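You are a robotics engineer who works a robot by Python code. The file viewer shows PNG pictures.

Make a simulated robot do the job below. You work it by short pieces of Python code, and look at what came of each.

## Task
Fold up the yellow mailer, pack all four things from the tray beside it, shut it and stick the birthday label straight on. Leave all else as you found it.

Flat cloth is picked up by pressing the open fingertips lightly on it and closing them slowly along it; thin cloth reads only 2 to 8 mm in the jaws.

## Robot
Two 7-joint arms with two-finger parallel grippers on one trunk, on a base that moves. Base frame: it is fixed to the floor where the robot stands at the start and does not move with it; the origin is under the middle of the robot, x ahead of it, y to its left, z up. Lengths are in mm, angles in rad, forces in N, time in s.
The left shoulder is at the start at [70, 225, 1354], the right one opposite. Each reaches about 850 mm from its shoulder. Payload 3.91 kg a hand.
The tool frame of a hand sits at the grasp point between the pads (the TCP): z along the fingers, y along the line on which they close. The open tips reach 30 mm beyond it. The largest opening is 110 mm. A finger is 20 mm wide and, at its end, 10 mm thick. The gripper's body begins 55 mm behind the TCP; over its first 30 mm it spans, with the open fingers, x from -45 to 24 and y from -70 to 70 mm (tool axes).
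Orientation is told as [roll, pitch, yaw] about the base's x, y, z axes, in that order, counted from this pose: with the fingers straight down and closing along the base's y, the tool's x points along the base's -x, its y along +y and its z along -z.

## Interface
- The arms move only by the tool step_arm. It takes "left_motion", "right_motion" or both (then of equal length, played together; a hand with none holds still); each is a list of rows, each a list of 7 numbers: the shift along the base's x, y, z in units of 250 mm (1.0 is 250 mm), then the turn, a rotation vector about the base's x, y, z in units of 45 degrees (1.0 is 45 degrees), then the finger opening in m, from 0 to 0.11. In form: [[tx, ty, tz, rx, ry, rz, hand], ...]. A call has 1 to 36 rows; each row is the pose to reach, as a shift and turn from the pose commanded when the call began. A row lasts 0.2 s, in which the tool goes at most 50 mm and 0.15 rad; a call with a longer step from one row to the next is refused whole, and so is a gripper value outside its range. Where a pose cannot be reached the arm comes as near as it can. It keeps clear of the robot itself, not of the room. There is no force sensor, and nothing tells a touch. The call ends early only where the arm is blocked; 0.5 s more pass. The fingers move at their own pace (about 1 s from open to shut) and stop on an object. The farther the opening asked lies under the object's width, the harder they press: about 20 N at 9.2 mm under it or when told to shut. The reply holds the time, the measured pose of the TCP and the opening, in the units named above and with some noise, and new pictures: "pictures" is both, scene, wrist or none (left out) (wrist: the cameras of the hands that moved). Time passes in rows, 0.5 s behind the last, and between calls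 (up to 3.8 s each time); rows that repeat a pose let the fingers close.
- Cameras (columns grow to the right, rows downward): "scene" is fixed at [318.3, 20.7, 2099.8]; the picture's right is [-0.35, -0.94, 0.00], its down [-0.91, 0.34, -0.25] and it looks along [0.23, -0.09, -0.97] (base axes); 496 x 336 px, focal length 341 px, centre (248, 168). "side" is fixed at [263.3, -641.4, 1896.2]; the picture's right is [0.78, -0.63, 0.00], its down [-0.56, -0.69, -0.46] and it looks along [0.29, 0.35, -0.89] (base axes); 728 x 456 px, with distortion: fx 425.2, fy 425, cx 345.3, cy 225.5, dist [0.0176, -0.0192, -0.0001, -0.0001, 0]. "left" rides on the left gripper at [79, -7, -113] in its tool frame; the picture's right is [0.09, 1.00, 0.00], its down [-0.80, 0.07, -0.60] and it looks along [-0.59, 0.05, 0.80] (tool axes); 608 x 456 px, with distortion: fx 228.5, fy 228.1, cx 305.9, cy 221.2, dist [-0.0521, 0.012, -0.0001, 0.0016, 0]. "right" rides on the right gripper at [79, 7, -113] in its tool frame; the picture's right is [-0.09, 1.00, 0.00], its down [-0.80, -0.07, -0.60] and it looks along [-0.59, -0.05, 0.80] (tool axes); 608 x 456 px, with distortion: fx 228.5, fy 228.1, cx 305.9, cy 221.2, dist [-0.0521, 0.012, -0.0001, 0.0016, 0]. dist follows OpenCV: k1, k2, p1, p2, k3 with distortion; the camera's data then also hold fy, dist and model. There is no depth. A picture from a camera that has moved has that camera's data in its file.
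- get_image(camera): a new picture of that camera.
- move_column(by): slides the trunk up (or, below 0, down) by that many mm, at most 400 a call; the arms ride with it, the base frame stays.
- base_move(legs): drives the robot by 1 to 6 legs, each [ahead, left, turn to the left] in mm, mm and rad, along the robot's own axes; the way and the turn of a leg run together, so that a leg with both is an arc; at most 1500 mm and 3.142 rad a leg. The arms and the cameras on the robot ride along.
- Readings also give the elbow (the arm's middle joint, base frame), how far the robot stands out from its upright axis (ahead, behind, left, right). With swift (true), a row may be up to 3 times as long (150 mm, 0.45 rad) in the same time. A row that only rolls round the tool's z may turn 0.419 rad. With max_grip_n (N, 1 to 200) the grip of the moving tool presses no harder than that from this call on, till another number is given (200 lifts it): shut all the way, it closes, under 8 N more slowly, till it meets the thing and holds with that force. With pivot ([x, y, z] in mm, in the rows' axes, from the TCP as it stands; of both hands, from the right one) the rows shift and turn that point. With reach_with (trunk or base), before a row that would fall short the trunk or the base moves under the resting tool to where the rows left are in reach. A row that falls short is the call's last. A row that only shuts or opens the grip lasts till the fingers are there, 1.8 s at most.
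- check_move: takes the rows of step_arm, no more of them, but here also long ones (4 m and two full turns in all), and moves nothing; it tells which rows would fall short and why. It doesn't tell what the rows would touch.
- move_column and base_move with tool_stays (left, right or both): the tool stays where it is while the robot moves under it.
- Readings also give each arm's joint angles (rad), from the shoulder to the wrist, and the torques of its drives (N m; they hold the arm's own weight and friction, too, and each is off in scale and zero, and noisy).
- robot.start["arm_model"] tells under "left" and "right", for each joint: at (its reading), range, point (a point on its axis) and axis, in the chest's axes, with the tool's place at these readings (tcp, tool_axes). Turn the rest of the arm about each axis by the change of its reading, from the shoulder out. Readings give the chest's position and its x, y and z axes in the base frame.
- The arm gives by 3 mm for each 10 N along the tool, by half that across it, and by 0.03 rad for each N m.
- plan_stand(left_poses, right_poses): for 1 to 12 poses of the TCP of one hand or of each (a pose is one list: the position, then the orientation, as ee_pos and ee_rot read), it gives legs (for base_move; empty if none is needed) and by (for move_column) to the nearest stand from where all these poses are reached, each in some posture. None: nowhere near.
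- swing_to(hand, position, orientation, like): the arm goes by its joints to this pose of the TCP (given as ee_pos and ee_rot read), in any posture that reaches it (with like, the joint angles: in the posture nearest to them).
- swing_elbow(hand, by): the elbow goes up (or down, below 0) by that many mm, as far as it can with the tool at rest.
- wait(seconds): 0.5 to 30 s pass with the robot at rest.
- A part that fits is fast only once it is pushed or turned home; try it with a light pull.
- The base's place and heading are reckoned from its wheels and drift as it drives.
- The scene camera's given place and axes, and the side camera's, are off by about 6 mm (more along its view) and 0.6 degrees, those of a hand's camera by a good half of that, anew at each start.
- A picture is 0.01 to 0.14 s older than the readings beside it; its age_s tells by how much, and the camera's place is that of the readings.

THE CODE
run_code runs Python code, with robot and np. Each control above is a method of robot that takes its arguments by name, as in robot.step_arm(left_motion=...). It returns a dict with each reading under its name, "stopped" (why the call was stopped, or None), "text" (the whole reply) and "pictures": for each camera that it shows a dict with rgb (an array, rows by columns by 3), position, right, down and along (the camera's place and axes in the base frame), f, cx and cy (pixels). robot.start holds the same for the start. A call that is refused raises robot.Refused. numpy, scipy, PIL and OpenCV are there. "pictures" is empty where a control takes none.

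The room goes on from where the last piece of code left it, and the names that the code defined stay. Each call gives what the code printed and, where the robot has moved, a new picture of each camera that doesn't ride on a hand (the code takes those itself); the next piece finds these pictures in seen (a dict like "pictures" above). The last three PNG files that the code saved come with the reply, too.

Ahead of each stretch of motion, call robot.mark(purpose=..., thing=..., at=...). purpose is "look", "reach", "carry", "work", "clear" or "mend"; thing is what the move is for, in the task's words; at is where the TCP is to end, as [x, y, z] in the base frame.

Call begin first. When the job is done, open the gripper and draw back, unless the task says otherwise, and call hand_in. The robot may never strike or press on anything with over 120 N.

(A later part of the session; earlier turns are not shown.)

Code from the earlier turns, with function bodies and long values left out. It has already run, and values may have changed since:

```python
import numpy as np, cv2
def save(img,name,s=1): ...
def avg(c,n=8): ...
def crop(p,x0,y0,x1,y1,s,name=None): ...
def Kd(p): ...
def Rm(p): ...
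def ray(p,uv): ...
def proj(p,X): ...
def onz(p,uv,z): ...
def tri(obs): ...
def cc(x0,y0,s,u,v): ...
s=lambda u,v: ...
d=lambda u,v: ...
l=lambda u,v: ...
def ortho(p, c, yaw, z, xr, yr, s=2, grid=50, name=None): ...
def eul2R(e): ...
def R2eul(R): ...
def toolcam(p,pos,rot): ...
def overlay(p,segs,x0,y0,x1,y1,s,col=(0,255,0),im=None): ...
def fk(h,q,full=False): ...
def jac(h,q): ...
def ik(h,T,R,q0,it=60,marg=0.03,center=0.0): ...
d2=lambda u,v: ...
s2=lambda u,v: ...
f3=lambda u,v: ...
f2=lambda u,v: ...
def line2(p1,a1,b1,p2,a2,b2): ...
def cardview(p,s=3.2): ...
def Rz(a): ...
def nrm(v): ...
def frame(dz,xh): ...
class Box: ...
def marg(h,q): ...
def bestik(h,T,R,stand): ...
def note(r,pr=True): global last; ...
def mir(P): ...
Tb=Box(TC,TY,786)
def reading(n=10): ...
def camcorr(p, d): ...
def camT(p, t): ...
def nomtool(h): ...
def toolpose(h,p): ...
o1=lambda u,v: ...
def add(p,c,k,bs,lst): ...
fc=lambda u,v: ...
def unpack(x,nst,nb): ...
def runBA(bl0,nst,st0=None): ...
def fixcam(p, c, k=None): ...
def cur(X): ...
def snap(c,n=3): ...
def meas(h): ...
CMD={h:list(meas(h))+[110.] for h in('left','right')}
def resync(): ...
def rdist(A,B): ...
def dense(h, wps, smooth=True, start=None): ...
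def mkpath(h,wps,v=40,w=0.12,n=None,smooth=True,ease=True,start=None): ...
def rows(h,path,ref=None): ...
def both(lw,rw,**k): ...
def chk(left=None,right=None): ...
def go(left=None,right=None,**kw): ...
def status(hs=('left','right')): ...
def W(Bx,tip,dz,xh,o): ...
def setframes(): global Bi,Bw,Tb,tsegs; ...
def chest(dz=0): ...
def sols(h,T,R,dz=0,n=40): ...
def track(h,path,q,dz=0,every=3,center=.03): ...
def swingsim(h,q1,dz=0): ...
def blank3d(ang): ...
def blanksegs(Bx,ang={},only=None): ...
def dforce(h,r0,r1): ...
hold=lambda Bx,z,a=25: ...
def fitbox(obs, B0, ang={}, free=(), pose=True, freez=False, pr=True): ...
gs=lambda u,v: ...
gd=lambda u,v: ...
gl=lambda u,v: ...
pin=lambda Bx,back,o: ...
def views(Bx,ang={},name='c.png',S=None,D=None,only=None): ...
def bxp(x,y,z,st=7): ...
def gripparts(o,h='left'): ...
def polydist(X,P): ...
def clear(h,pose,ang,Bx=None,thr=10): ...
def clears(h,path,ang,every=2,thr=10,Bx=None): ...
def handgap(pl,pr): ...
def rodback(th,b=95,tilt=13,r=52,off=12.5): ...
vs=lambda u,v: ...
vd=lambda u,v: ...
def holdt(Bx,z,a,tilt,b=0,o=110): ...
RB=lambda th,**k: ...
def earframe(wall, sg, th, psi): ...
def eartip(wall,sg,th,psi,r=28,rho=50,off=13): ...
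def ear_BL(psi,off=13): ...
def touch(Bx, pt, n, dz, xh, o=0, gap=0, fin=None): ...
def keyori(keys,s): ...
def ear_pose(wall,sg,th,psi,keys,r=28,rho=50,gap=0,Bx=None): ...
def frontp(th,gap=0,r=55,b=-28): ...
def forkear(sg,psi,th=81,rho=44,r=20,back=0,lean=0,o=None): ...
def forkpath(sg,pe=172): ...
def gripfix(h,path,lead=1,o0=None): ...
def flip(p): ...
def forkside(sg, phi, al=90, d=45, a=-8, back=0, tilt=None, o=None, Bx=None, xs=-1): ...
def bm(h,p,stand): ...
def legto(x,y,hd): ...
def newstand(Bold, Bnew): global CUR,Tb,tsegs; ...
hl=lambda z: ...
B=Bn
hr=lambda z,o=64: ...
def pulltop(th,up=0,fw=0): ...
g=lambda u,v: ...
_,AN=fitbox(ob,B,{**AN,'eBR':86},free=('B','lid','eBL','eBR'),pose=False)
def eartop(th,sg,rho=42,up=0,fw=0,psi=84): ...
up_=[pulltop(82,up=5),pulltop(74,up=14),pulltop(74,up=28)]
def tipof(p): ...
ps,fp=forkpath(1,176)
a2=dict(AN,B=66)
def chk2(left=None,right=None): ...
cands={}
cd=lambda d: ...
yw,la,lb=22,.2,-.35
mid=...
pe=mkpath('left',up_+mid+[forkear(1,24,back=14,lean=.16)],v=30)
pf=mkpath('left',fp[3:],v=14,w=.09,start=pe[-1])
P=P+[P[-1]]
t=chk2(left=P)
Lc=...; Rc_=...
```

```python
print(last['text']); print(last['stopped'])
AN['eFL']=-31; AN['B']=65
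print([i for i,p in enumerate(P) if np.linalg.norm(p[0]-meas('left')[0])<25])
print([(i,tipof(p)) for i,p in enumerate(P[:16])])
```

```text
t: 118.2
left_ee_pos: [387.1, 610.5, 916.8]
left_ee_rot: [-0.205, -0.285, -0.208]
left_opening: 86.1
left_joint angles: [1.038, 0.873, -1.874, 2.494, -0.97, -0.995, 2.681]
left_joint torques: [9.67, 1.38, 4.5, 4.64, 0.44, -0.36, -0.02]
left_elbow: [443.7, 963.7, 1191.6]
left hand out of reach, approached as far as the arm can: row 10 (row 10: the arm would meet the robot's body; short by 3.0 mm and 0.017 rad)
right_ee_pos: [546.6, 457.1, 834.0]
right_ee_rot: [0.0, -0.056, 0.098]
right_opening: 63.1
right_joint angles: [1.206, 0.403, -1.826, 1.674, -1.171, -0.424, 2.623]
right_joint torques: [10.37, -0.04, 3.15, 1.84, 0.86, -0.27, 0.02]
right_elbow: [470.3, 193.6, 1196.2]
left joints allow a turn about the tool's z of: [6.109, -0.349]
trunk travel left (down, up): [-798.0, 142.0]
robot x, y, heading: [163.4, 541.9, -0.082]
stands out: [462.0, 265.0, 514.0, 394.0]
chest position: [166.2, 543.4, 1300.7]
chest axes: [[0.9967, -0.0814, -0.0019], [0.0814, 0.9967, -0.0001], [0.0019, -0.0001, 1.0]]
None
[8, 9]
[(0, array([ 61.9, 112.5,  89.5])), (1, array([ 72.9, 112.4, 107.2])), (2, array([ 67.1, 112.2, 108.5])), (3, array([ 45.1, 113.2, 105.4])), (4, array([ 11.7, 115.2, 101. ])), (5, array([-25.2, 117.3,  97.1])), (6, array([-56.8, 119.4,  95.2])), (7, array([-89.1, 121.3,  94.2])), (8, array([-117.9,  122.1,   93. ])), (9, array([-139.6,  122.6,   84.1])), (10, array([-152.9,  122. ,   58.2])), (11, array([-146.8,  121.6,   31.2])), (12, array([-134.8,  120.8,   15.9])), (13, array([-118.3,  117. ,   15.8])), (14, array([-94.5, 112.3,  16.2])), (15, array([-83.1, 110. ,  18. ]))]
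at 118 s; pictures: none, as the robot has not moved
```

```python
T,R=meas('left'); CMD['left']=[T,R,86.]
rest=[W(B,(-150,122,62),(.2,-.2,-1),cd(18),86),forkear(1,24,back=55,r=28,lean=.2),forkear(1,24,back=14,lean=.16)]
pe=mkpath('left',rest,v=22); pf=mkpath('left',fp[3:],v=14,w=.09,start=pe[-1])
print(chk2(left=pe+pf))
for la,lb in [(.0,-.2),(0,-.35),(-.1,-.3),(.1,-.5),(.3,-.4)]:
    rest=[W(B,(-148,122,62),(la,lb,-1),cd(25),86),W(B,(-140,122,22),(la*.5+.15,lb*.5,-1),cd(20),86),forkear(1,36,back=14,lean=.12)]
    pe=mkpath('left',rest,v=22); pf=mkpath('left',fp[4:],v=14,w=.09,start=pe[-1])
    print(la,lb,chk2(left=pe+pf))
sols('left',*fp[2][:2]);
```

```text
every row is in reach
0.0 -0.2 every row is in reach
0 -0.35 every row is in reach
-0.1 -0.3 every row is in reach
0.1 -0.5 every row is in reach
0.3 -0.4 every row is in reach
   [-0.71, -0.35, -0.6, 2.11, 1.19, -0.8, -1.0] marg 0.06 elbow [-449.7  215.8  275.9] w5 [-199.7   77.7  267.5]
   [1.47, 0.12, -2.32, 2.12, -1.1, -0.74, -2.74] marg 0.25 elbow [ 32.7 265.4 454.4] w5 [-125.6   89.6  294.2]
   [1.12, 0.39, -1.97, 2.09, -1.38, -0.94, -2.96] marg 0.04 elbow [  2.4 346.9 366.1] w5 [-108.2   95.4  287.5]
   [0.0, 0.46, -0.81, 2.08, -1.43, -1.52, 2.32] marg 0.04 elbow [-227.9  410.8  221.7] w5 [-92.5 160.7 248.5]
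   [-0.01, 0.58, -0.89, 2.14, -0.94, -1.48, 1.94] marg 0.38 elbow [-225.4  442.   237.2] w5 [-112.9  179.5  244.1]
   [0.21, 0.59, -1.53, 2.11, 1.21, -1.5, 0.31] marg 0.25 elbow [-180.9  433.2  242.7] w5 [-212.9  151.   212. ]
   [-0.0, 0.66, -1.01, 2.17, -0.41, -1.47, 1.54] marg 0.34 elbow [-222.9  462.6  250.2] w5 [-139.9  189.5  236.3]
   [0.02, 0.69, -1.1, 2.18, -0.12, -1.47, 1.32] marg 0.33 elbow [-218.4  467.9  254.6] w5 [-155.3  190.2  231.4]
   [0.07, 0.7, -1.24, 2.18, 0.31, -1.47, 1.0] marg 0.34 elbow [-208.8  467.1  256. ] w5 [-177.3  184.9  224.5]
at 118 s; pictures: scene, side
```

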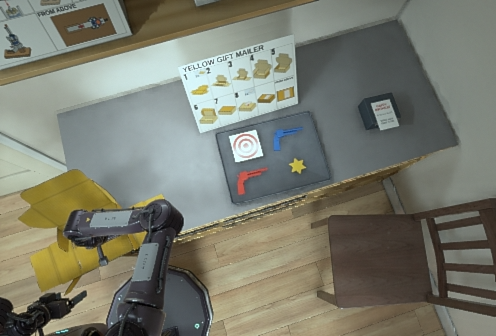

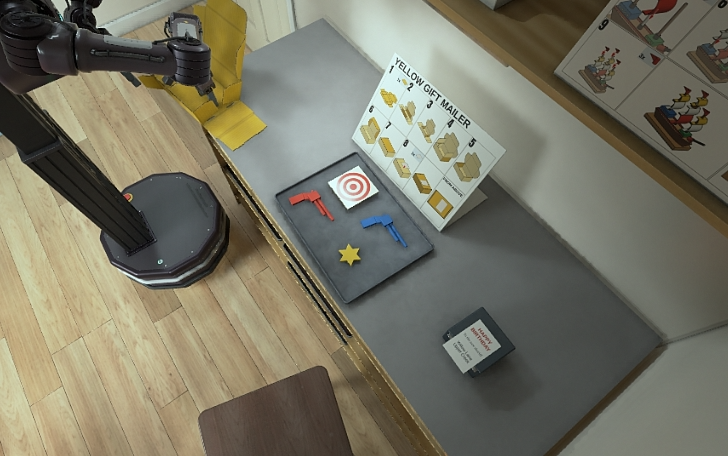

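```python
def go(left=None,right=None,**kw):
    P={h:list(p) for h,p in(('left',left),('right',right)) if p}; n=max(map(len,P.values()))
    for h in P: P[h]+= [P[h][-1]]*(n-len(P[h]))
    go.ok=True
    for i in range(0,n,36):
        r=robot.step_arm(**{h+'_motion':rows(h,P[h][i:i+36]) for h in P},pictures='none',**kw); note(r,False)
        short=[l for l in r['text'].split('\n') if 'out of reach' in l]
        if short or r['stopped']:
            import re
            go.ok=False; print('ENDED EARLY',r['stopped'],short)
            m=re.search(r'row (\d+)',short[0]) if short else None
            for h in P:
                if m and not any(l.startswith(h) for l in short): CMD[h]=list(P[h][i+int(m.group(1))-1])
                else:
                    T,R=meas(h); CMD[h]=[T,R,P[h][i+int(m.group(1))-1][2] if m else r[h+'_opening']]
            break
        for h in P: CMD[h]=list(P[h][i:i+36][-1])
    status(list(P)); return r
def wv(ang=None,Bx=None,name='w.png',s=1.5):
    global Lc,Rc_
    Lc=snap('left'); Rc_=snap('right'); sg=blanksegs(Bx or B,ang) if ang is not None else []
    save(np.hstack([overlay(Lc,sg,0,0,608,456,s),overlay(Rc_,sg,0,0,608,456,s)]),name)
rest=[W(B,(-149,122,62),(.08,-.25,-1),cd(22),86),W(B,(-143,122,24),(.2,-.12,-1),cd(17),86),forkear(1,30,back=14,lean=.14)]
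pe=mkpath('left',rest,v=22); pf=mkpath('left',fp[4:],v=14,w=.09,start=pe[-1])
clears('left',pe,AN,every=1,thr=8)
P=gripfix('left',pe+pf); P=P+[P[-1]]
t=chk2(left=P); print(len(P),t)
if t.startswith('every'):
    robot.mark(purpose='work',thing='yellow mailer: left front ear',at=[float(x) for x in P[-1][0]])
    go(left=P)
    AN.update(eFL=174)
    S,D=views(B,AN); wv(AN)
```

```text
left 1 [-148.5  122.2   56.5] {'fin+:eFL': 0}
left 2 [-144.4  122.1   27.6] {'fin+:eFL': 1}
left 3 [-132.   119.6   19.5] {'fin+:eFL': 0}
left 4 [-109.6  115.6   17. ] {'fin+:eFL': 0}
24 every row is in reach
t 124.0 chest z 1302.6
left tip(B) [-76.6  76.1  16.2] err [ 1.4  1.  -2.6] rot err 0.002 open 4.7 q [1.285, 0.276, -2.04, 1.984, -1.223, -0.621, 1.925] tau [16.45, -0.64, 5.47, 2.83, -0.1, -0.29, 0.01] elbow [ 22.8 307.7 409.2]
at 124 s; pictures: scene, side, c.png, w.png
```

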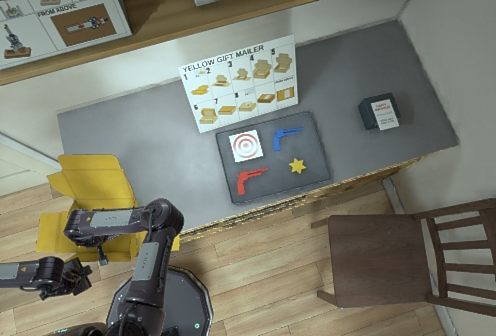

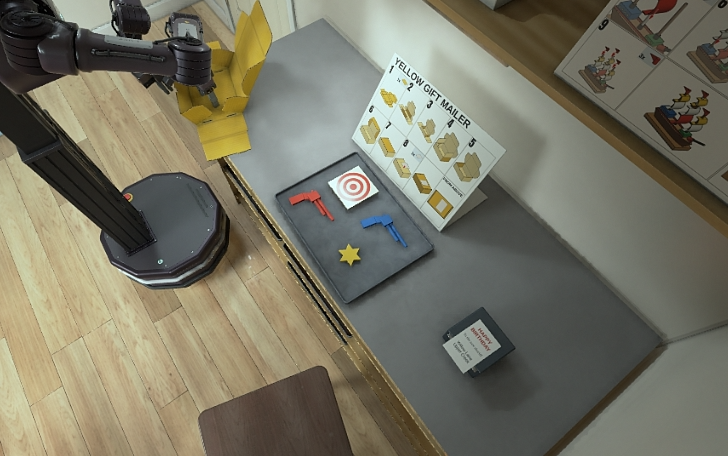

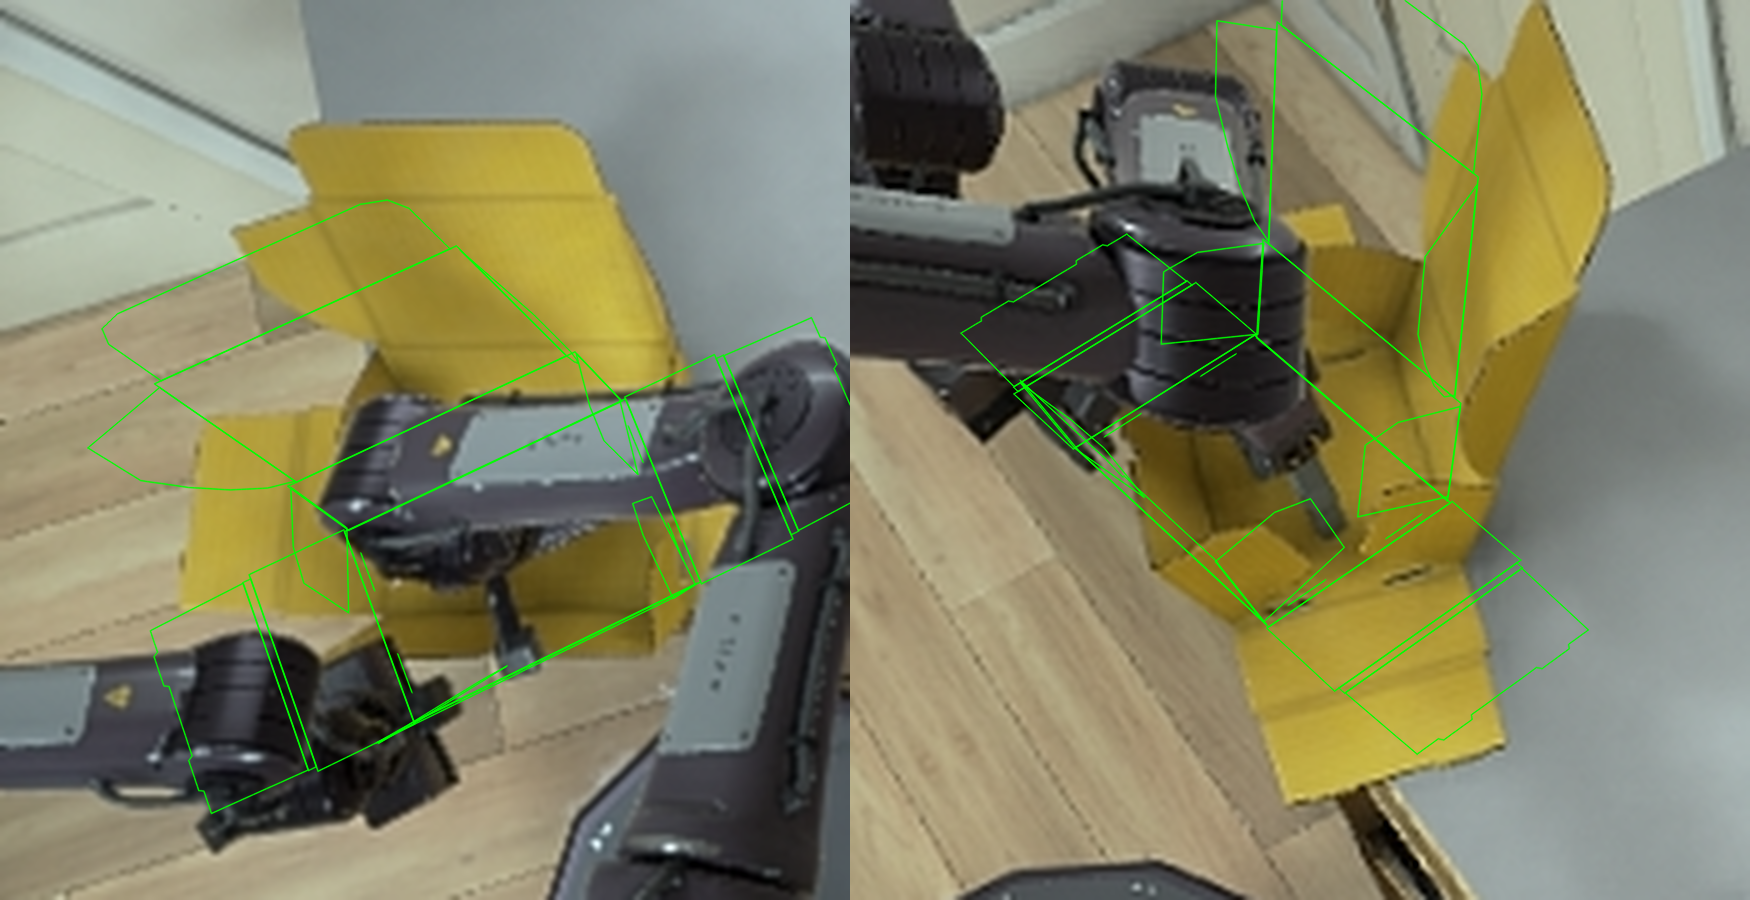

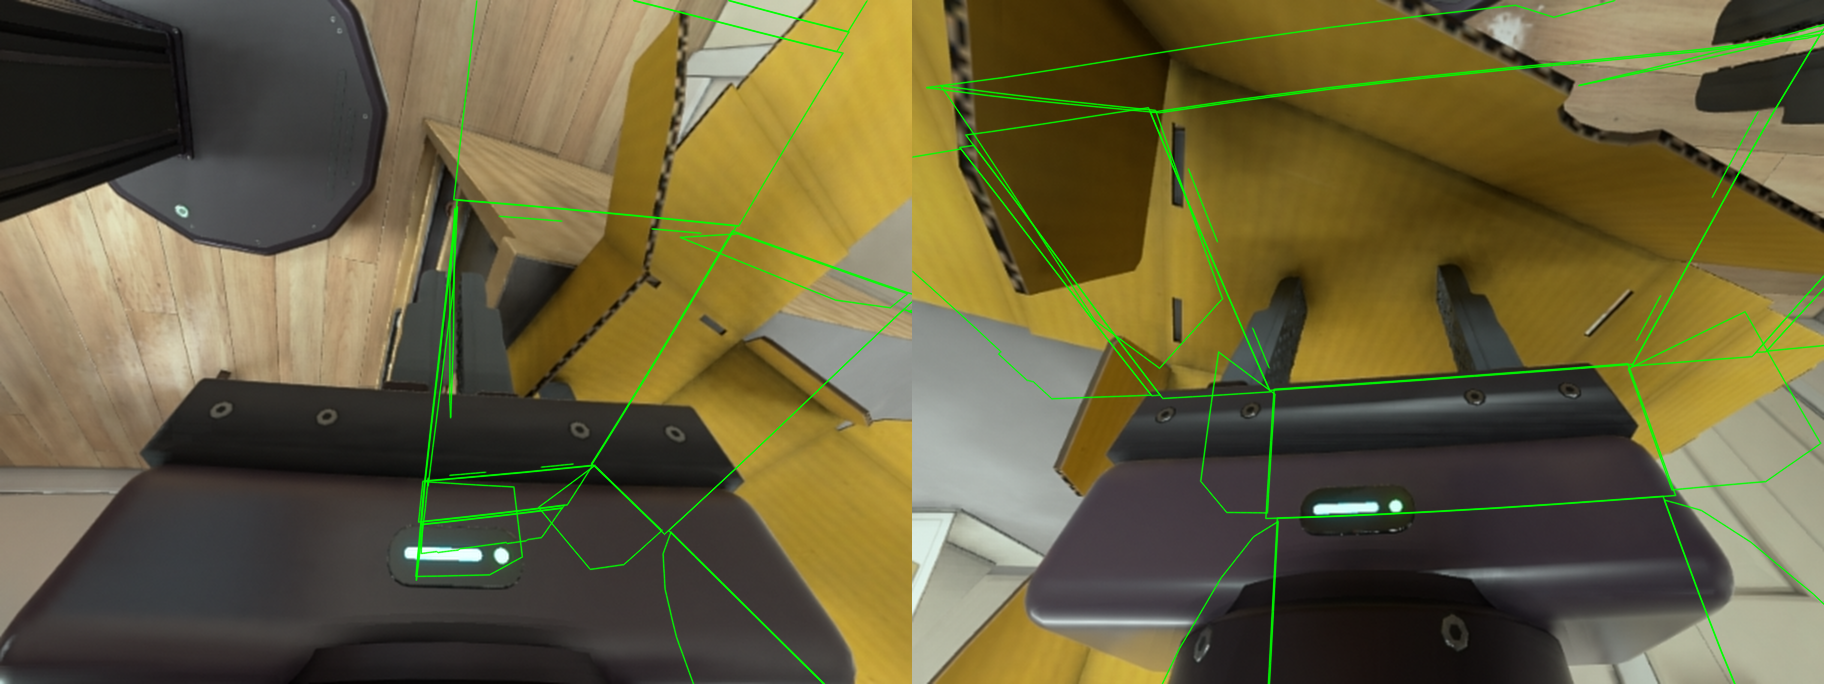

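```python
wl=lambda u,v,s=1.5:cc(0,0,s,u,v); wr=lambda u,v,s=1.5:cc(0,0,s,u-608*s,v)
obs=[(D,'iR',(71,-263.3),vd(1505,745)),(D,'iR',(-71,-263.3),vd(1287,803)),(S,'iL',(71,263.3),vs(202,417)),(S,'iL',(-71,263.3),vs(181,608)),
(Rc_,'base',(-56,-106.3),wr(1178,125)),(Rc_,'base',(-25,-106.3),wr(1177,206)),(Rc_,'base',(25,-106.3),wr(1177,299)),(Rc_,'base',(56,-106.3),wr(1177,341)),
(Rc_,'base',(25,106.3),wr(1632,291)),(Rc_,'base',(56,106.3),wr(1587,335)),
(Lc,'eFL',(-79,182),wl(636,60)),(Lc,'F',(-148.5,109),wl(648,272)),(Lc,'F',(-76,109),wl(607,236)),
(S,'lid',(298,102.5),vs(305,203)),(S,'lid',(298,-102.5),vs(615,195)),(D,'lid',(298,-102.5),vd(1578,288)),(D,'F',(-148.5,-109),vd(1152,568))]
AN['eFL']=-30
B0=Box(B.c[:2]+[10,0],B.yaw-.45,B.c[2])
B1,A1=fitbox(obs,B0,AN,free=('F','B','eFL'))
views(B1,A1,S=S,D=D); wv(A1,B1)
```

```text
c [570.  468.2 802.8] yaw -19.25 in Tb [  80.9 -107.6    2.3] -16.04 {'B': 57.0, 'eBL': 85.6, 'F': 64.8, 'eFL': -32.3, 'eFR': 91.5, 'eBR': 90.1, 'lid': 1.9, 'wR': 63.7} res [ 1.6  1.2  1.   1.4  0.3  1.   1.   1.6 65.7 54.2  0.6  0.2  0.6  0.3  0.2  0.2  0.8]
at 124 s; pictures: c.png, w.png
```

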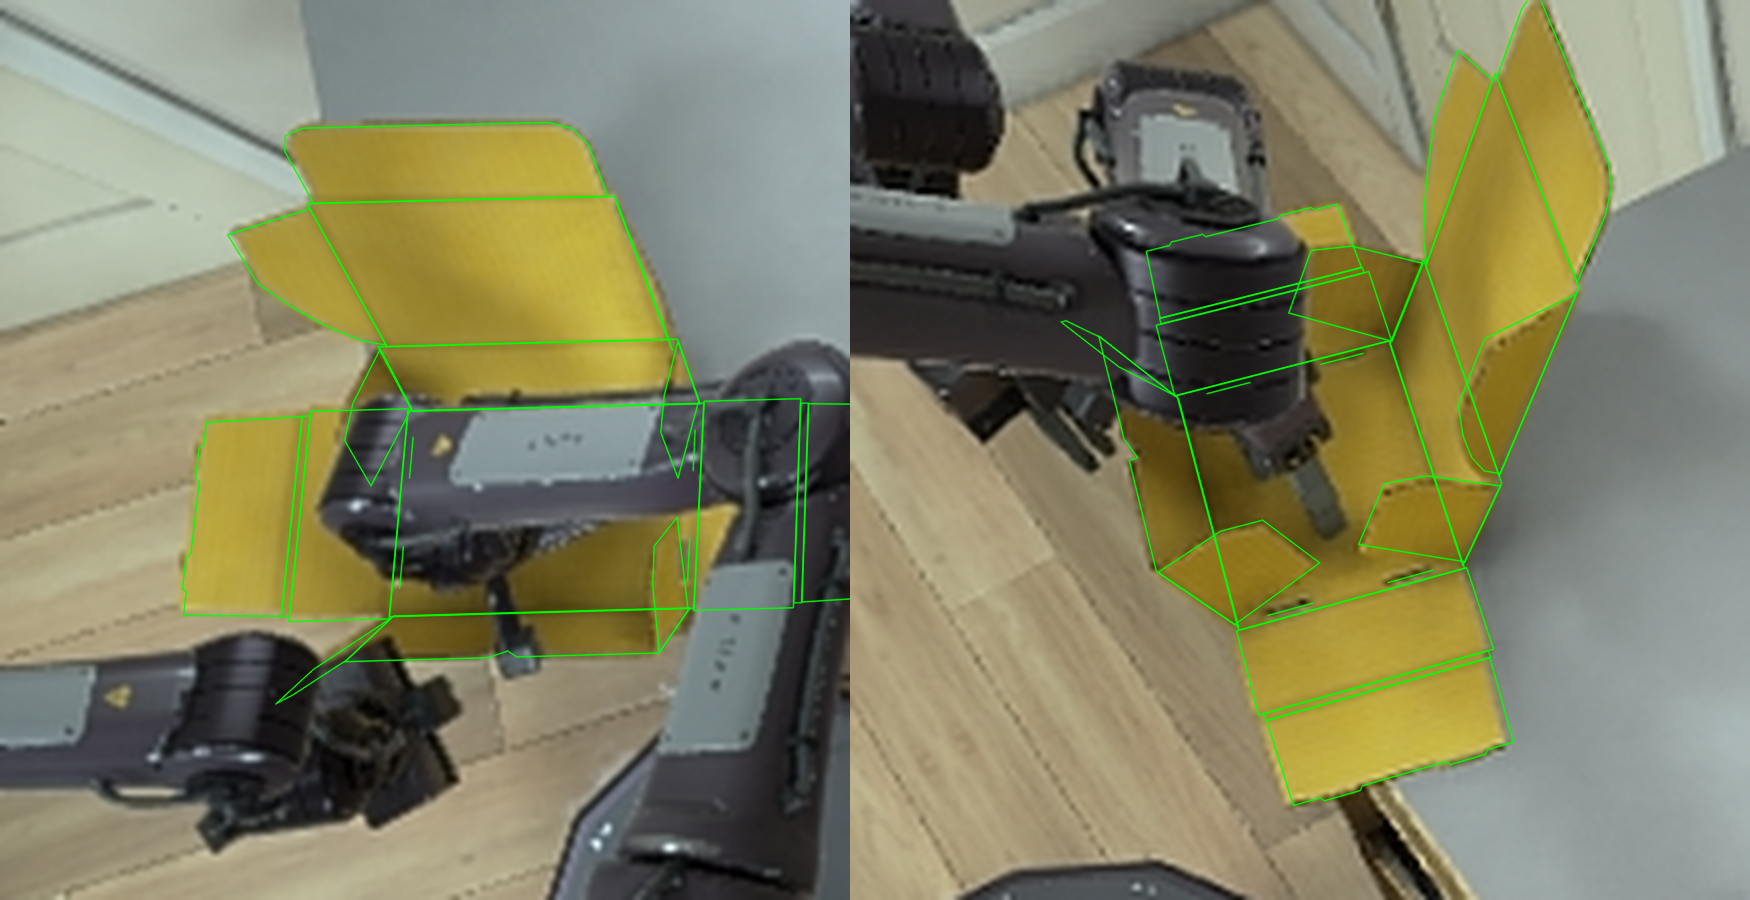

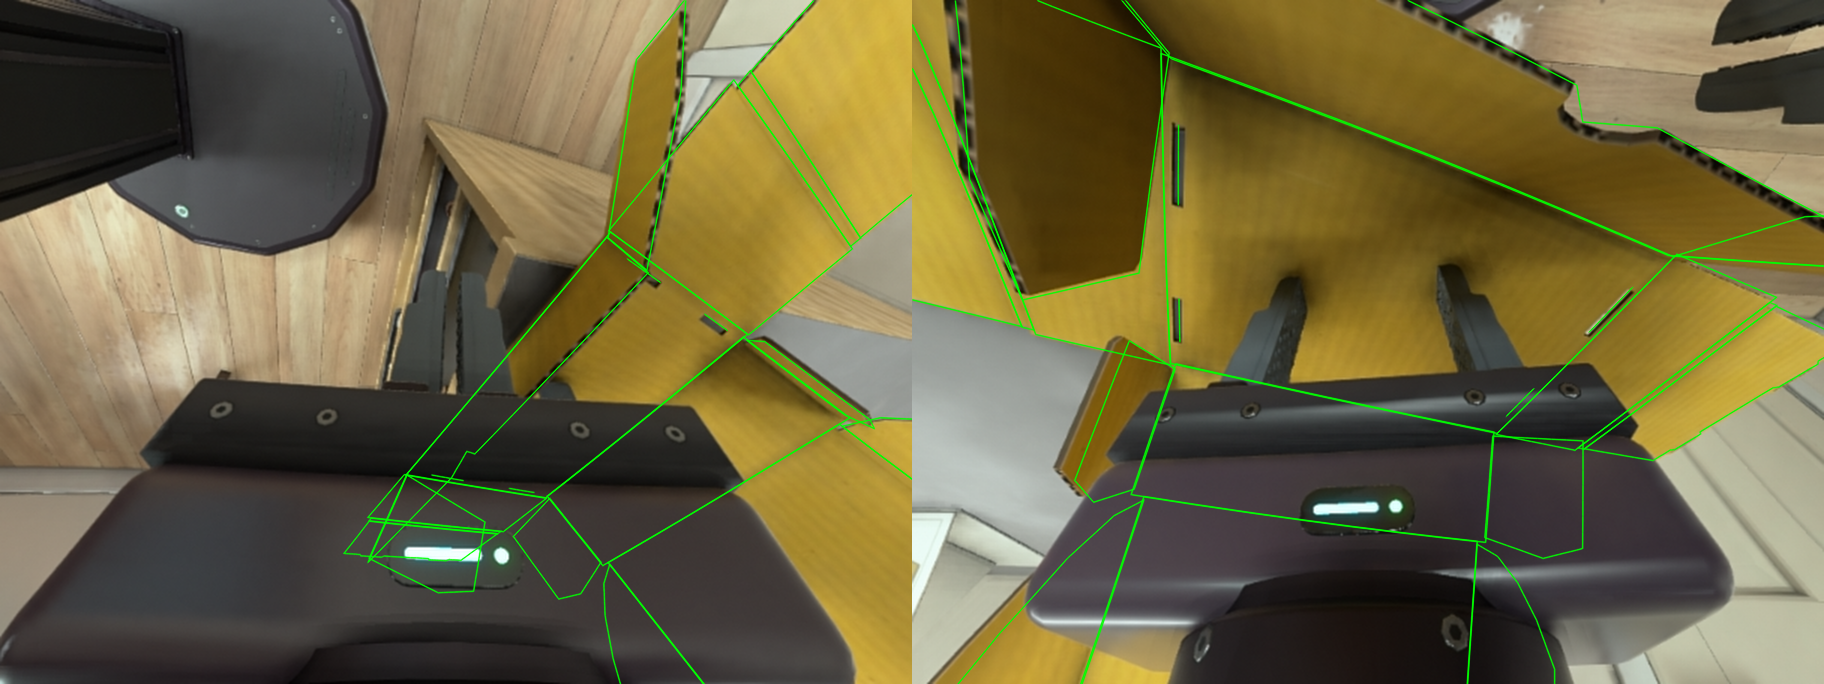

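```python
obs2=[o for i,o in enumerate(obs) if i not in(8,9)]+[(Rc_,'base',(-56,106.3),wr(1632,291)),(Rc_,'base',(-25,106.3),wr(1587,335)),(Rc_,'eBR',(79,-182),wr(1117,339)),(Rc_,'eFR',(-79,-182),wr(1140,270)),(Rc_,'eFR',(-131.5,-182),wr(1025,295)),(D,'eFR',(-79,-182),vd(1313,566)),(D,'eBR',(79,-182),vd(1362,550)),(Lc,'eBL',(79,182),wl(765,338)),(Lc,'eBL',(131.5,182),wl(868,413))]
B,AN=fitbox(obs2,B1,A1,free=('F','B','eFL','eFR','eBR','eBL','lid'))
print('table corner',B.l(Tb.c),[B.l(Tb.w(p)).round() for p in[(0,-100,0),(0,-200,0),(0,-300,0),(0,-380,0),(100,0,0),(200,0,0)]])
print('L',tipof(CMD['left']),B.R.T@CMD['left'][1],'R',tipof(CMD['right']))
th0=74
ent=[W(B,(-150,78,20),(.3,0,-1),cd(38),45),W(B,(-150,104,22),(.42,0,-1),cd(6),80),forkear(1,0,th=th0,rho=42,back=25,lean=.2)]
fk_=[forkear(1,p,th=np.interp(p,[0,60],[th0,79]),rho=np.interp(p,[0,60],[42,44]),lean=np.interp(p,[0,90],[.2,0])) for p in np.linspace(0,176,18)]
pe=mkpath('left',ent+fk_[:1],v=16); pf=mkpath('left',fk_[1:],v=14,w=.09,start=pe[-1])
clears('left',pe,AN,every=1,thr=12)
for i,p in enumerate(pe): 
    X=B.l(p[0]+gripparts(p[2])['fin+']@p[1].T); print(i,tipof(p),round(p[2]),'fin+ b',X[:,1].min().round(),X[:,1].max().round())
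print(blank3d(AN)['eFL'].round())
print(chk2(left=pe+pf),min(handgap(p,CMD['right']) for p in pe+pf))
```

```text
c [570.4 467.8 802.8] yaw -19.60 in Tb [  81.3 -107.9    2.3] -16.39 {'B': 58.1, 'eBL': 84.4, 'F': 64.0, 'eFL': -33.0, 'eFR': 92.5, 'eBR': 86.6, 'lid': 0.6, 'wR': 63.7} res [1.3 0.8 1.  0.8 0.7 1.3 0.9 0.8 0.6 0.9 1.1 0.6 0.4 0.1 0.6 1.6 1.4 3.7 2.  1.7 1.1 0.6 0.2 2.4]
table corner [-108.4   80.6   -2.3] [array([-80., -15.,  -2.]), array([ -52., -111.,   -2.]), array([ -24., -207.,   -2.]), array([  -1., -284.,   -2.]), array([-13., 109.,  -2.]), array([ 83., 137.,  -2.])]
L [-138.2   52.3   18.8] [[-0.5  0.9  0.1]
 [ 0.9  0.5  0.1]
 [-0.   0.2 -1. ]] R [-19.5 -16.8  -5. ]
left 8 [-152.1  101.6   21.7] {'fin+:eFL': 11}
left 9 [-150.1  103.9   22. ] {'fin+:eFL': 11}
left 10 [-141.3  105.5   17.7] {'fin+:eFL': 6}
left 11 [-126.5  107.8   10.4] {'fin+:eFL': 1}
left 12 [-113.6  109.2    8.3] {'fin+:eFL': 0}
left 13 [-102.8  109.4   10.3] {'fin+:eFL': 0, 'fin-:F': 10, 'fin-:TABLE': 10}
left 14 [-92.2 109.   15.1] {'fin+:eFL': 7, 'fin-:F': 1}
0 [-141.3   57.3   18.9] 13 fin+ b 48.0 77.0
1 [-144.2   62.4   19.1] 21 fin+ b 58.0 86.0
2 [-146.7   67.6   19.3] 29 fin+ b 68.0 95.0
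3 [-148.8   73.    19.6] 38 fin+ b 79.0 105.0
4 [-150.1   78.3   20. ] 45 fin+ b 90.0 116.0
5 [-151.4   84.3   20.3] 54 fin+ b 101.0 127.0
6 [-152.5   90.8   20.8] 62 fin+ b 114.0 139.0
7 [-152.8   96.9   21.3] 70 fin+ b 126.0 150.0
8 [-152.1  101.6   21.7] 76 fin+ b 136.0 158.0
9 [-150.1  103.9   22. ] 80 fin+ b 142.0 162.0
10 [-141.3  105.5   17.7] 82 fin+ b 146.0 164.0
11 [-126.5  107.8   10.4] 84 fin+ b 149.0 167.0
12 [-113.6  109.2    8.3] 84 fin+ b 151.0 168.0
13 [-102.8  109.4   10.3] 84 fin+ b 151.0 168.0
14 [-92.2 109.   15.1] 84 fin+ b 151.0 168.0
[[ -77.  109.    2.]
 [-113.  170.  -15.]
 [-136.  170.   32.]
 [-129.  150.   49.]
 [-107.  109.   63.]]
every row is in reach 6.490174845816256
at 124 s; pictures: scene, side
```

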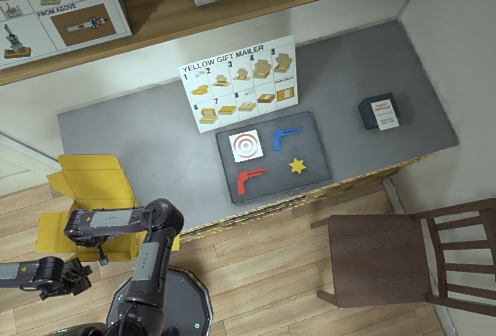

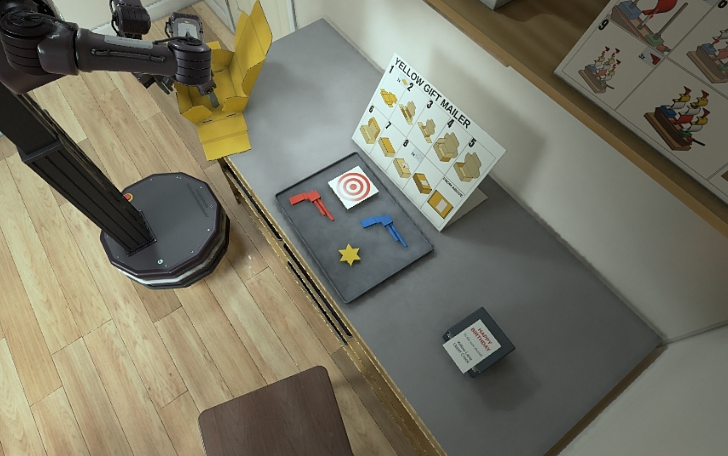

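```python
ent=[W(B,(-150,78,20),(.3,0,-1),cd(38),42),W(B,(-148,103,20),(.45,0,-1),cd(6),76),forkear(1,0,th=th0,rho=39,r=24,back=22,lean=.2)]
fkf=lambda p,**k:forkear(1,p,th=np.interp(p,[0,60],[th0,79]),rho=np.interp(p,[0,60],[39,41]),r=np.interp(p,[0,60],[22,20]),lean=np.interp(p,[0,90,176],[.2,.1,.2]),**k)
fk_=[fkf(p) for p in np.linspace(0,176,18)]
pe=mkpath('left',ent+fk_[:1],v=18,w=.14); pf=mkpath('left',fk_[1:],v=14,w=.09,start=pe[-1])
clears('left',pe,AN,every=1,thr=9)
clears('left',pf,lambda i:{k:v for k,v in dict(AN,F=79,eFL=0).items()},every=3,thr=6)
P=gripfix('left',pe+pf); P=P+[P[-1]]
t=chk2(left=P); g=min(handgap(p,CMD['right']) for p in P); print(len(P),t,g,[round(p[2]) for p in P])
if t.startswith('every') and g>15:
    robot.mark(purpose='mend',thing='yellow mailer: left front ear',at=[float(x) for x in P[-1][0]])
    go(left=P)
    AN.update(eFL=174,F=79)
    S,D=views(B,AN); wv(AN)
```

```text
left 9 [-132.7  106.1   15.8] {'fin+:eFL': 2}
left 10 [-116.3  108.8   12.9] {'fin+:eFL': 0}
left 11 [-104.3  109.5   13.8] {'fin+:eFL': 0}
left 12 [-92.7 109.   17. ] {'fin+:eFL': 5, 'fin-:F': 1}
left 0 [-90.  109.5  17.6] {'fin+:eFL': 0, 'fin-:F': 4}
left 3 [-81.2 109.1  19.2] {'fin+:eFL': 0, 'fin-:F': 3}
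left 6 [-72.4 104.9  20.1] {'fin-:F': 2}
left 9 [-67.4  96.9  21. ] {'fin-:F': 2}
left 12 [-67.3  88.3  21. ] {'fin-:F': 2}
left 15 [-71.1  81.7  20.2] {'fin-:F': 2}
left 18 [-76.7  78.5  19.1] {'fin+:F': 6, 'fin-:F': 2}
left 19 [-78.8  78.1  18.7] {'fin+:F': 2, 'fin-:F': 2}
34 every row is in reach 28.549404585877372 [22, 30, 39, 48, 58, 67, 73, 73, 77, 77, 77, 77, 77, 77, 77, 77, 77, 77, 73, 73, 66, 61, 56, 50, 45, 39, 33, 27, 22, 16, 11, 5, 5, 5]
t 131.1 chest z 1303.6
left tip(B) [-79.4  80.8  15.5] err [-0.6  2.4 -3.2] rot err 0.011 open 7.5 q [1.443, 0.559, -2.194, 1.984, -0.677, -0.436, 0.99] tau [17.76, -1.09, 7.34, 3.44, 1.7, -0.01, -0.02] elbow [-183.   375.6  454.9]
at 131 s; pictures: scene, side, c.png, w.png
```

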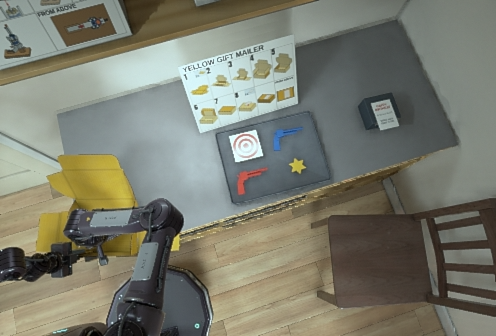

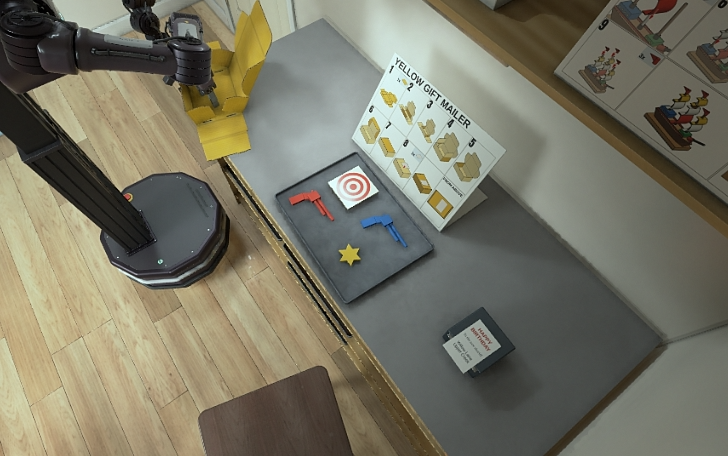

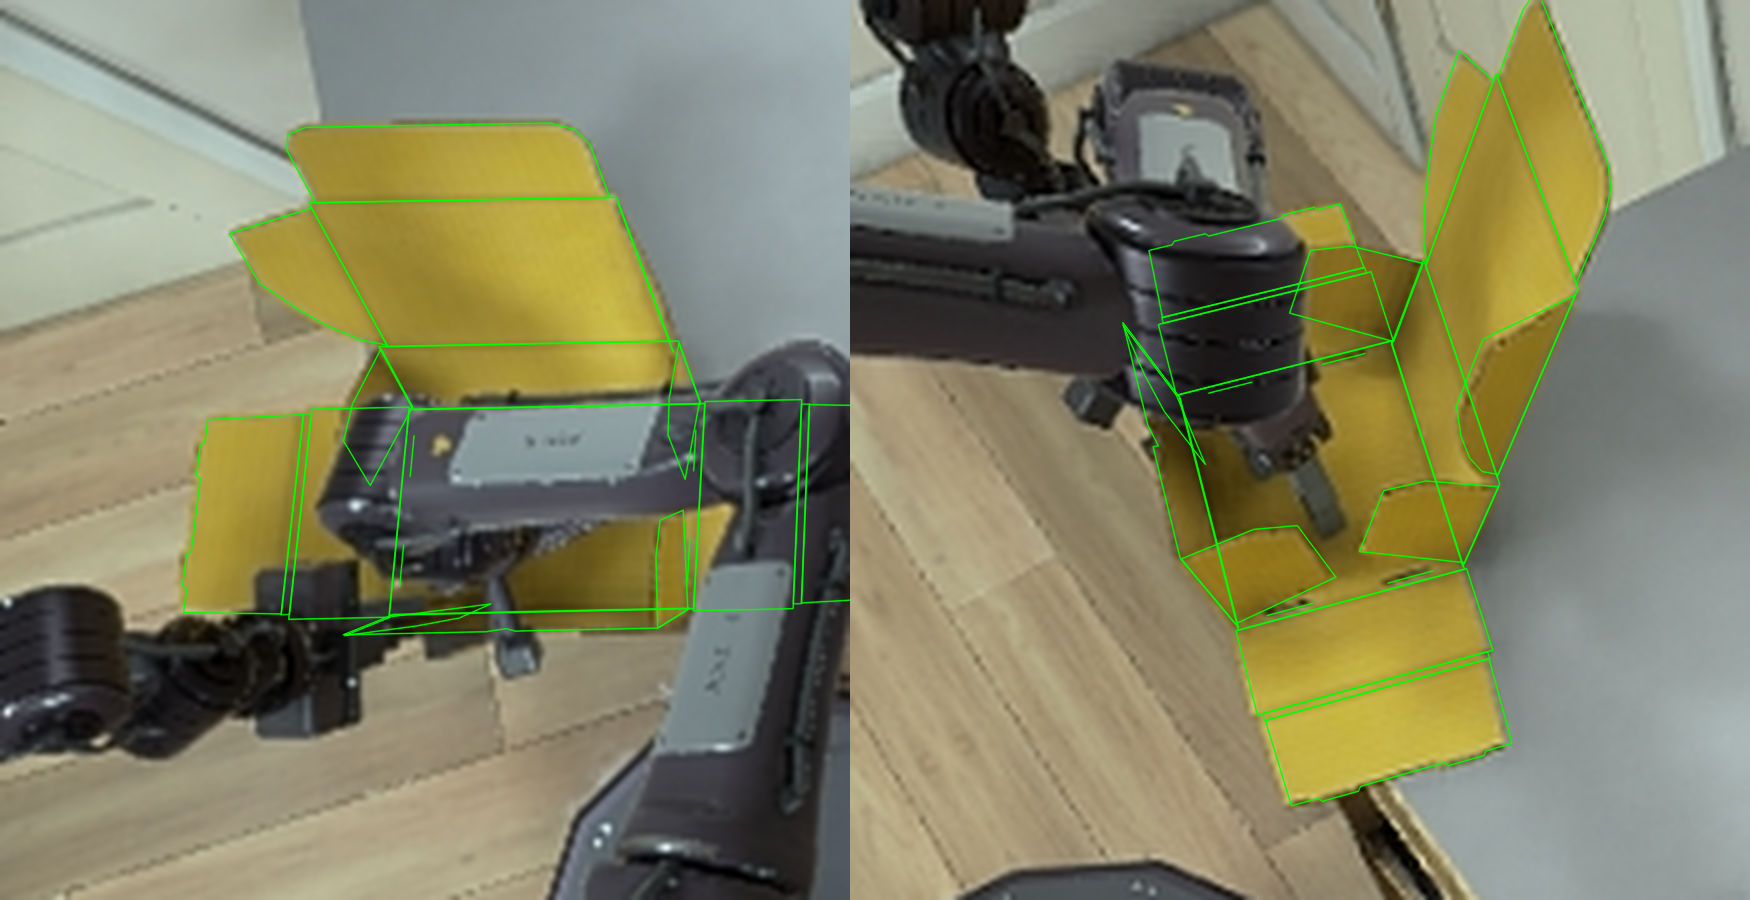

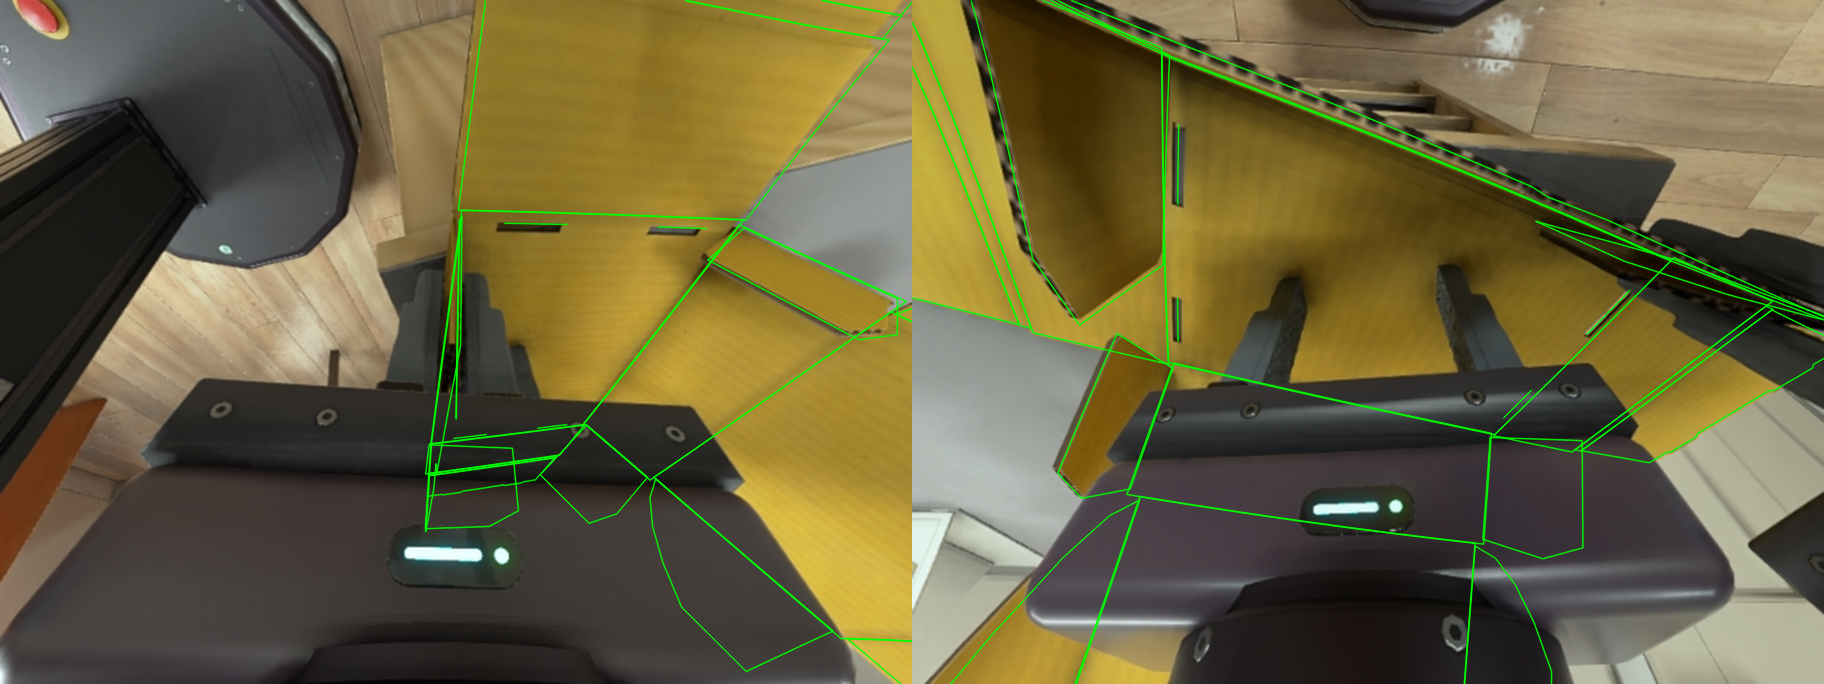

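```python
def sidepose(sg,al,phi=0,a=-5,d=45,gap=0,tilt=.2,o=None,down=0,Bx=None):
    # fork on the outside of the side wall; for al<90 the hand stays level and only the upper finger touches
    Bx=Bx or B; y=np.array([0,sg,0.]); z=np.array([0,0,1.]); A=np.radians(al); Ph=np.radians(phi)
    dirv=lambda t:np.cos(t)*y+np.sin(t)*z; nv=lambda t:-np.sin(t)*y+np.cos(t)*z
    top=np.array([a,112*sg,-1.1])+73.5*dirv(A); top2=top+6*dirv(A+Ph/2)
    Pi=top2+d*dirv(A+Ph)-(1.1+gap)*nv(A+Ph)
    if al<90 and phi==0:
        op=96 if o is None else o; m=-y; c=Pi-z*(op/2+10*min(1,(90-al)/25))
    else:
        Po=top-d*dirv(A)-(1.1+gap)*nv(A); m=nv(A+Ph/2); c=(Po+Pi)/2; op=np.linalg.norm(Po-Pi) if o is None else o
    ct=np.cos(np.arctan(tilt)); c=c-m*10*np.sin(np.arctan(tilt))-z*down
    return W(Bx,c,m+[tilt,0,0],(-1,0,0),op)
rel=[fkf(p) for p in (160,140,120,100,85)]+[fkf(72,back=8,o=76),fkf(62,back=34,o=80)]
trans=[W(B,(-125,165,12),(.3,-.55,-1),(-1,.25,0),90),W(B,(-122,215,-45),(.25,-1,-.45),(-1,0,0),96),W(B,(-90,236,-70),(.2,-1,-.08),(-1,0,0),96),sidepose(1,0,a=-25,gap=6)]
p1=mkpath('left',rel,v=20,w=.13); p2=mkpath('left',trans,v=36,w=.14,start=p1[-1])
arc=[sidepose(1,al,a=np.interp(al,[0,40],[-20,-20])) for al in (8,20,32,44,56,68,80,90)]
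p3=mkpath('left',arc,v=22,start=p2[-1])
AN.update(eFL=89)
clears('left',p1[-3:]+p2,AN,every=1,thr=12)
clears('left',p3,lambda i:dict(AN,oL=np.degrees(np.arctan2(tipof(p3[i])[2]+55,tipof(p3[i])[1]-112))),every=2,thr=12)
print(len(p1),len(p2),len(p3))
q=track('left',p1+p2+p3,last['left_joint angles'],every=4)
print(chk2(left=p1+p2+p3))
roll=[sidepose(1,90,ph) for ph in range(15,181,15)]
p4=mkpath('left',roll,v=14,w=.08,start=p3[-1]); track('left',p4,q,every=5)
print(chk2(left=p1+p2+p3+p4))
```

```text
left 16 [-81.8 238.  -69.6] {'fin-:iL': 8}
left 17 [-56.2 239.4 -68.3] {'fin-:iL': 3}
left 18 [-25.  238.5 -66.2] {'fin-:iL': 1}
left 0 [-21.2 238.4 -52.2] {'fin-:iL': 0}
left 2 [-20.  231.9 -19.4] {'fin-:iL': 0}
left 4 [-20.  211.6  18.2] {'fin-:iL': 0}
left 6 [-20.  177.5  48.1] {'fin-:iL': 0}
left 8 [-20.  143.6  66.5] {'fin-:iL': 0}
left 10 [-20.  115.1  75.4] {'fin+:eFL': 4, 'fin+:oL': 1, 'fin-:iL': 0}
10 16 11
left 0 [1.33, 0.61, -2.04, 1.98, -0.77, -0.49, 1.02] err 0.0 marg 0.52 elbow [-198.9  389.2  428.6] w5 [-107.7  153.3  295.8] w6 [-122.1  119.3  230.5]
left 4 [1.0, 0.68, -1.65, 1.96, -1.0, -0.71, 1.35] err 0.0 marg 0.47 elbow [-242.1  393.5  364.1] w5 [-104.4  153.7  292. ] w6 [-123.6  112.5  232.4]
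left 8 [0.75, 0.79, -1.44, 2.03, -0.98, -0.86, 1.58] err 0.0 marg 0.48 elbow [-299.2  407.4  336.8] w5 [-135.5  180.3  279.5] w6 [-152.1  129.6  226.8]
left 12 [0.51, 1.06, -1.24, 2.08, -0.76, -0.54, 1.5] err 0.0 marg 0.43 elbow [-379.3  440.2  360.2] w5 [-177.2  260.1  268.8] w6 [-172.2  206.   217.2]
left 16 [0.32, 1.2, -1.08, 1.86, -0.64, 0.12, 1.53] err 0.0 marg 0.65 elbow [-420.2  450.3  382.3] w5 [-198.6  356.1  228.4] w6 [-180.4  316.9  167.2]
left 20 [0.46, 0.86, -1.23, 1.03, -0.88, 0.93, 1.33] err 0.0 marg 0.59 elbow [-355.5  407.3  314.3] w5 [-164.3  437.3  104.1] w6 [-168.7  416.    32.4]
left 24 [0.57, 0.47, -1.64, 0.31, 0.13, 1.66, 2.23] err 24.9 marg 0.28 elbow [-283.7  324.8  265.6] w5 [-158.9  423.3   28.2] w6 [-116.9  445.5  -29.8]
left 28 [0.64, 0.44, -1.61, 0.31, 0.13, 1.71, 2.32] err 11.4 marg 0.28 elbow [-264.5  324.   275.3] w5 [-119.8  421.6   49.2] w6 [-72.9 443.7  -5. ]
left 32 [0.73, 0.72, -1.54, 0.94, -0.37, 1.38, 1.96] err 0.0 marg 0.62 elbow [-290.2  392.7  322.8] w5 [-93.  401.7 116.3] w6 [-63.1 393.3  48.1]
left 36 [0.61, 0.74, -1.27, 1.16, -0.66, 1.13, 1.78] err 0.0 marg 0.80 elbow [-310.7  392.4  311.7] w5 [-83.5 359.2 141.7] w6 [-63.1 330.8  75.4]
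left hand would fall short: row 23, 24, 25, 26, 27, 28 (row 23: the arm is stretched; short by 18.0 mm and 0.07 rad; another posture of the arm reaches the last pose; with reach_with the robot looks for a place from which the rows are in reach)
left 0 [0.62, 0.74, -1.24, 1.18, -0.71, 1.05, 1.77] err 0.0 marg 0.75 elbow [-308.2  392.9  313.4] w5 [-73.6 357.8 154.1] w6 [-53.8 327.6  88.4]
left 5 [0.59, 0.81, -1.1, 1.43, -0.81, 0.59, 1.79] err 0.0 marg 0.65 elbow [-323.6  405.2  321.6] w5 [-69.2 338.2 210.1] w6 [-48.1 298.5 150.1]
left 10 [0.63, 0.81, -1.08, 1.64, -0.88, 0.12, 1.87] err 0.0 marg 0.58 elbow [-318.6  407.8  327.2] w5 [-65.3 295.2 257.8] w6 [-48.1 247.9 202.3]
left 15 [0.71, 0.72, -1.14, 1.73, -1.03, -0.33, 1.99] err 0.0 marg 0.44 elbow [-289.   393.8  324.9] w5 [-52.4 237.9 288.3] w6 [-48.1 186.8 233.6]
left 20 [0.82, 0.57, -1.25, 1.72, -1.24, -0.66, 2.17] err 0.0 marg 0.23 elbow [-245.8  366.   324.3] w5 [-34.1 175.4 302.7] w6 [-48.1 130.1 244.7]
left 22 [0.87, 0.5, -1.32, 1.68, -1.34, -0.75, 2.28] err 0.0 marg 0.13 elbow [-224.8  351.7  328.7] w5 [-26.1 147.7 305.5] w6 [-48.1 109.1 245.1]
left hand would fall short: row 15, 16, 17, 18 (row 15: the arm is stretched; short by 43.0 mm and 0.105 rad; another posture of the arm reaches the last pose; with reach_with the robot looks for a place from which the rows are in reach)
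at 131 s; pictures: scene, side
```

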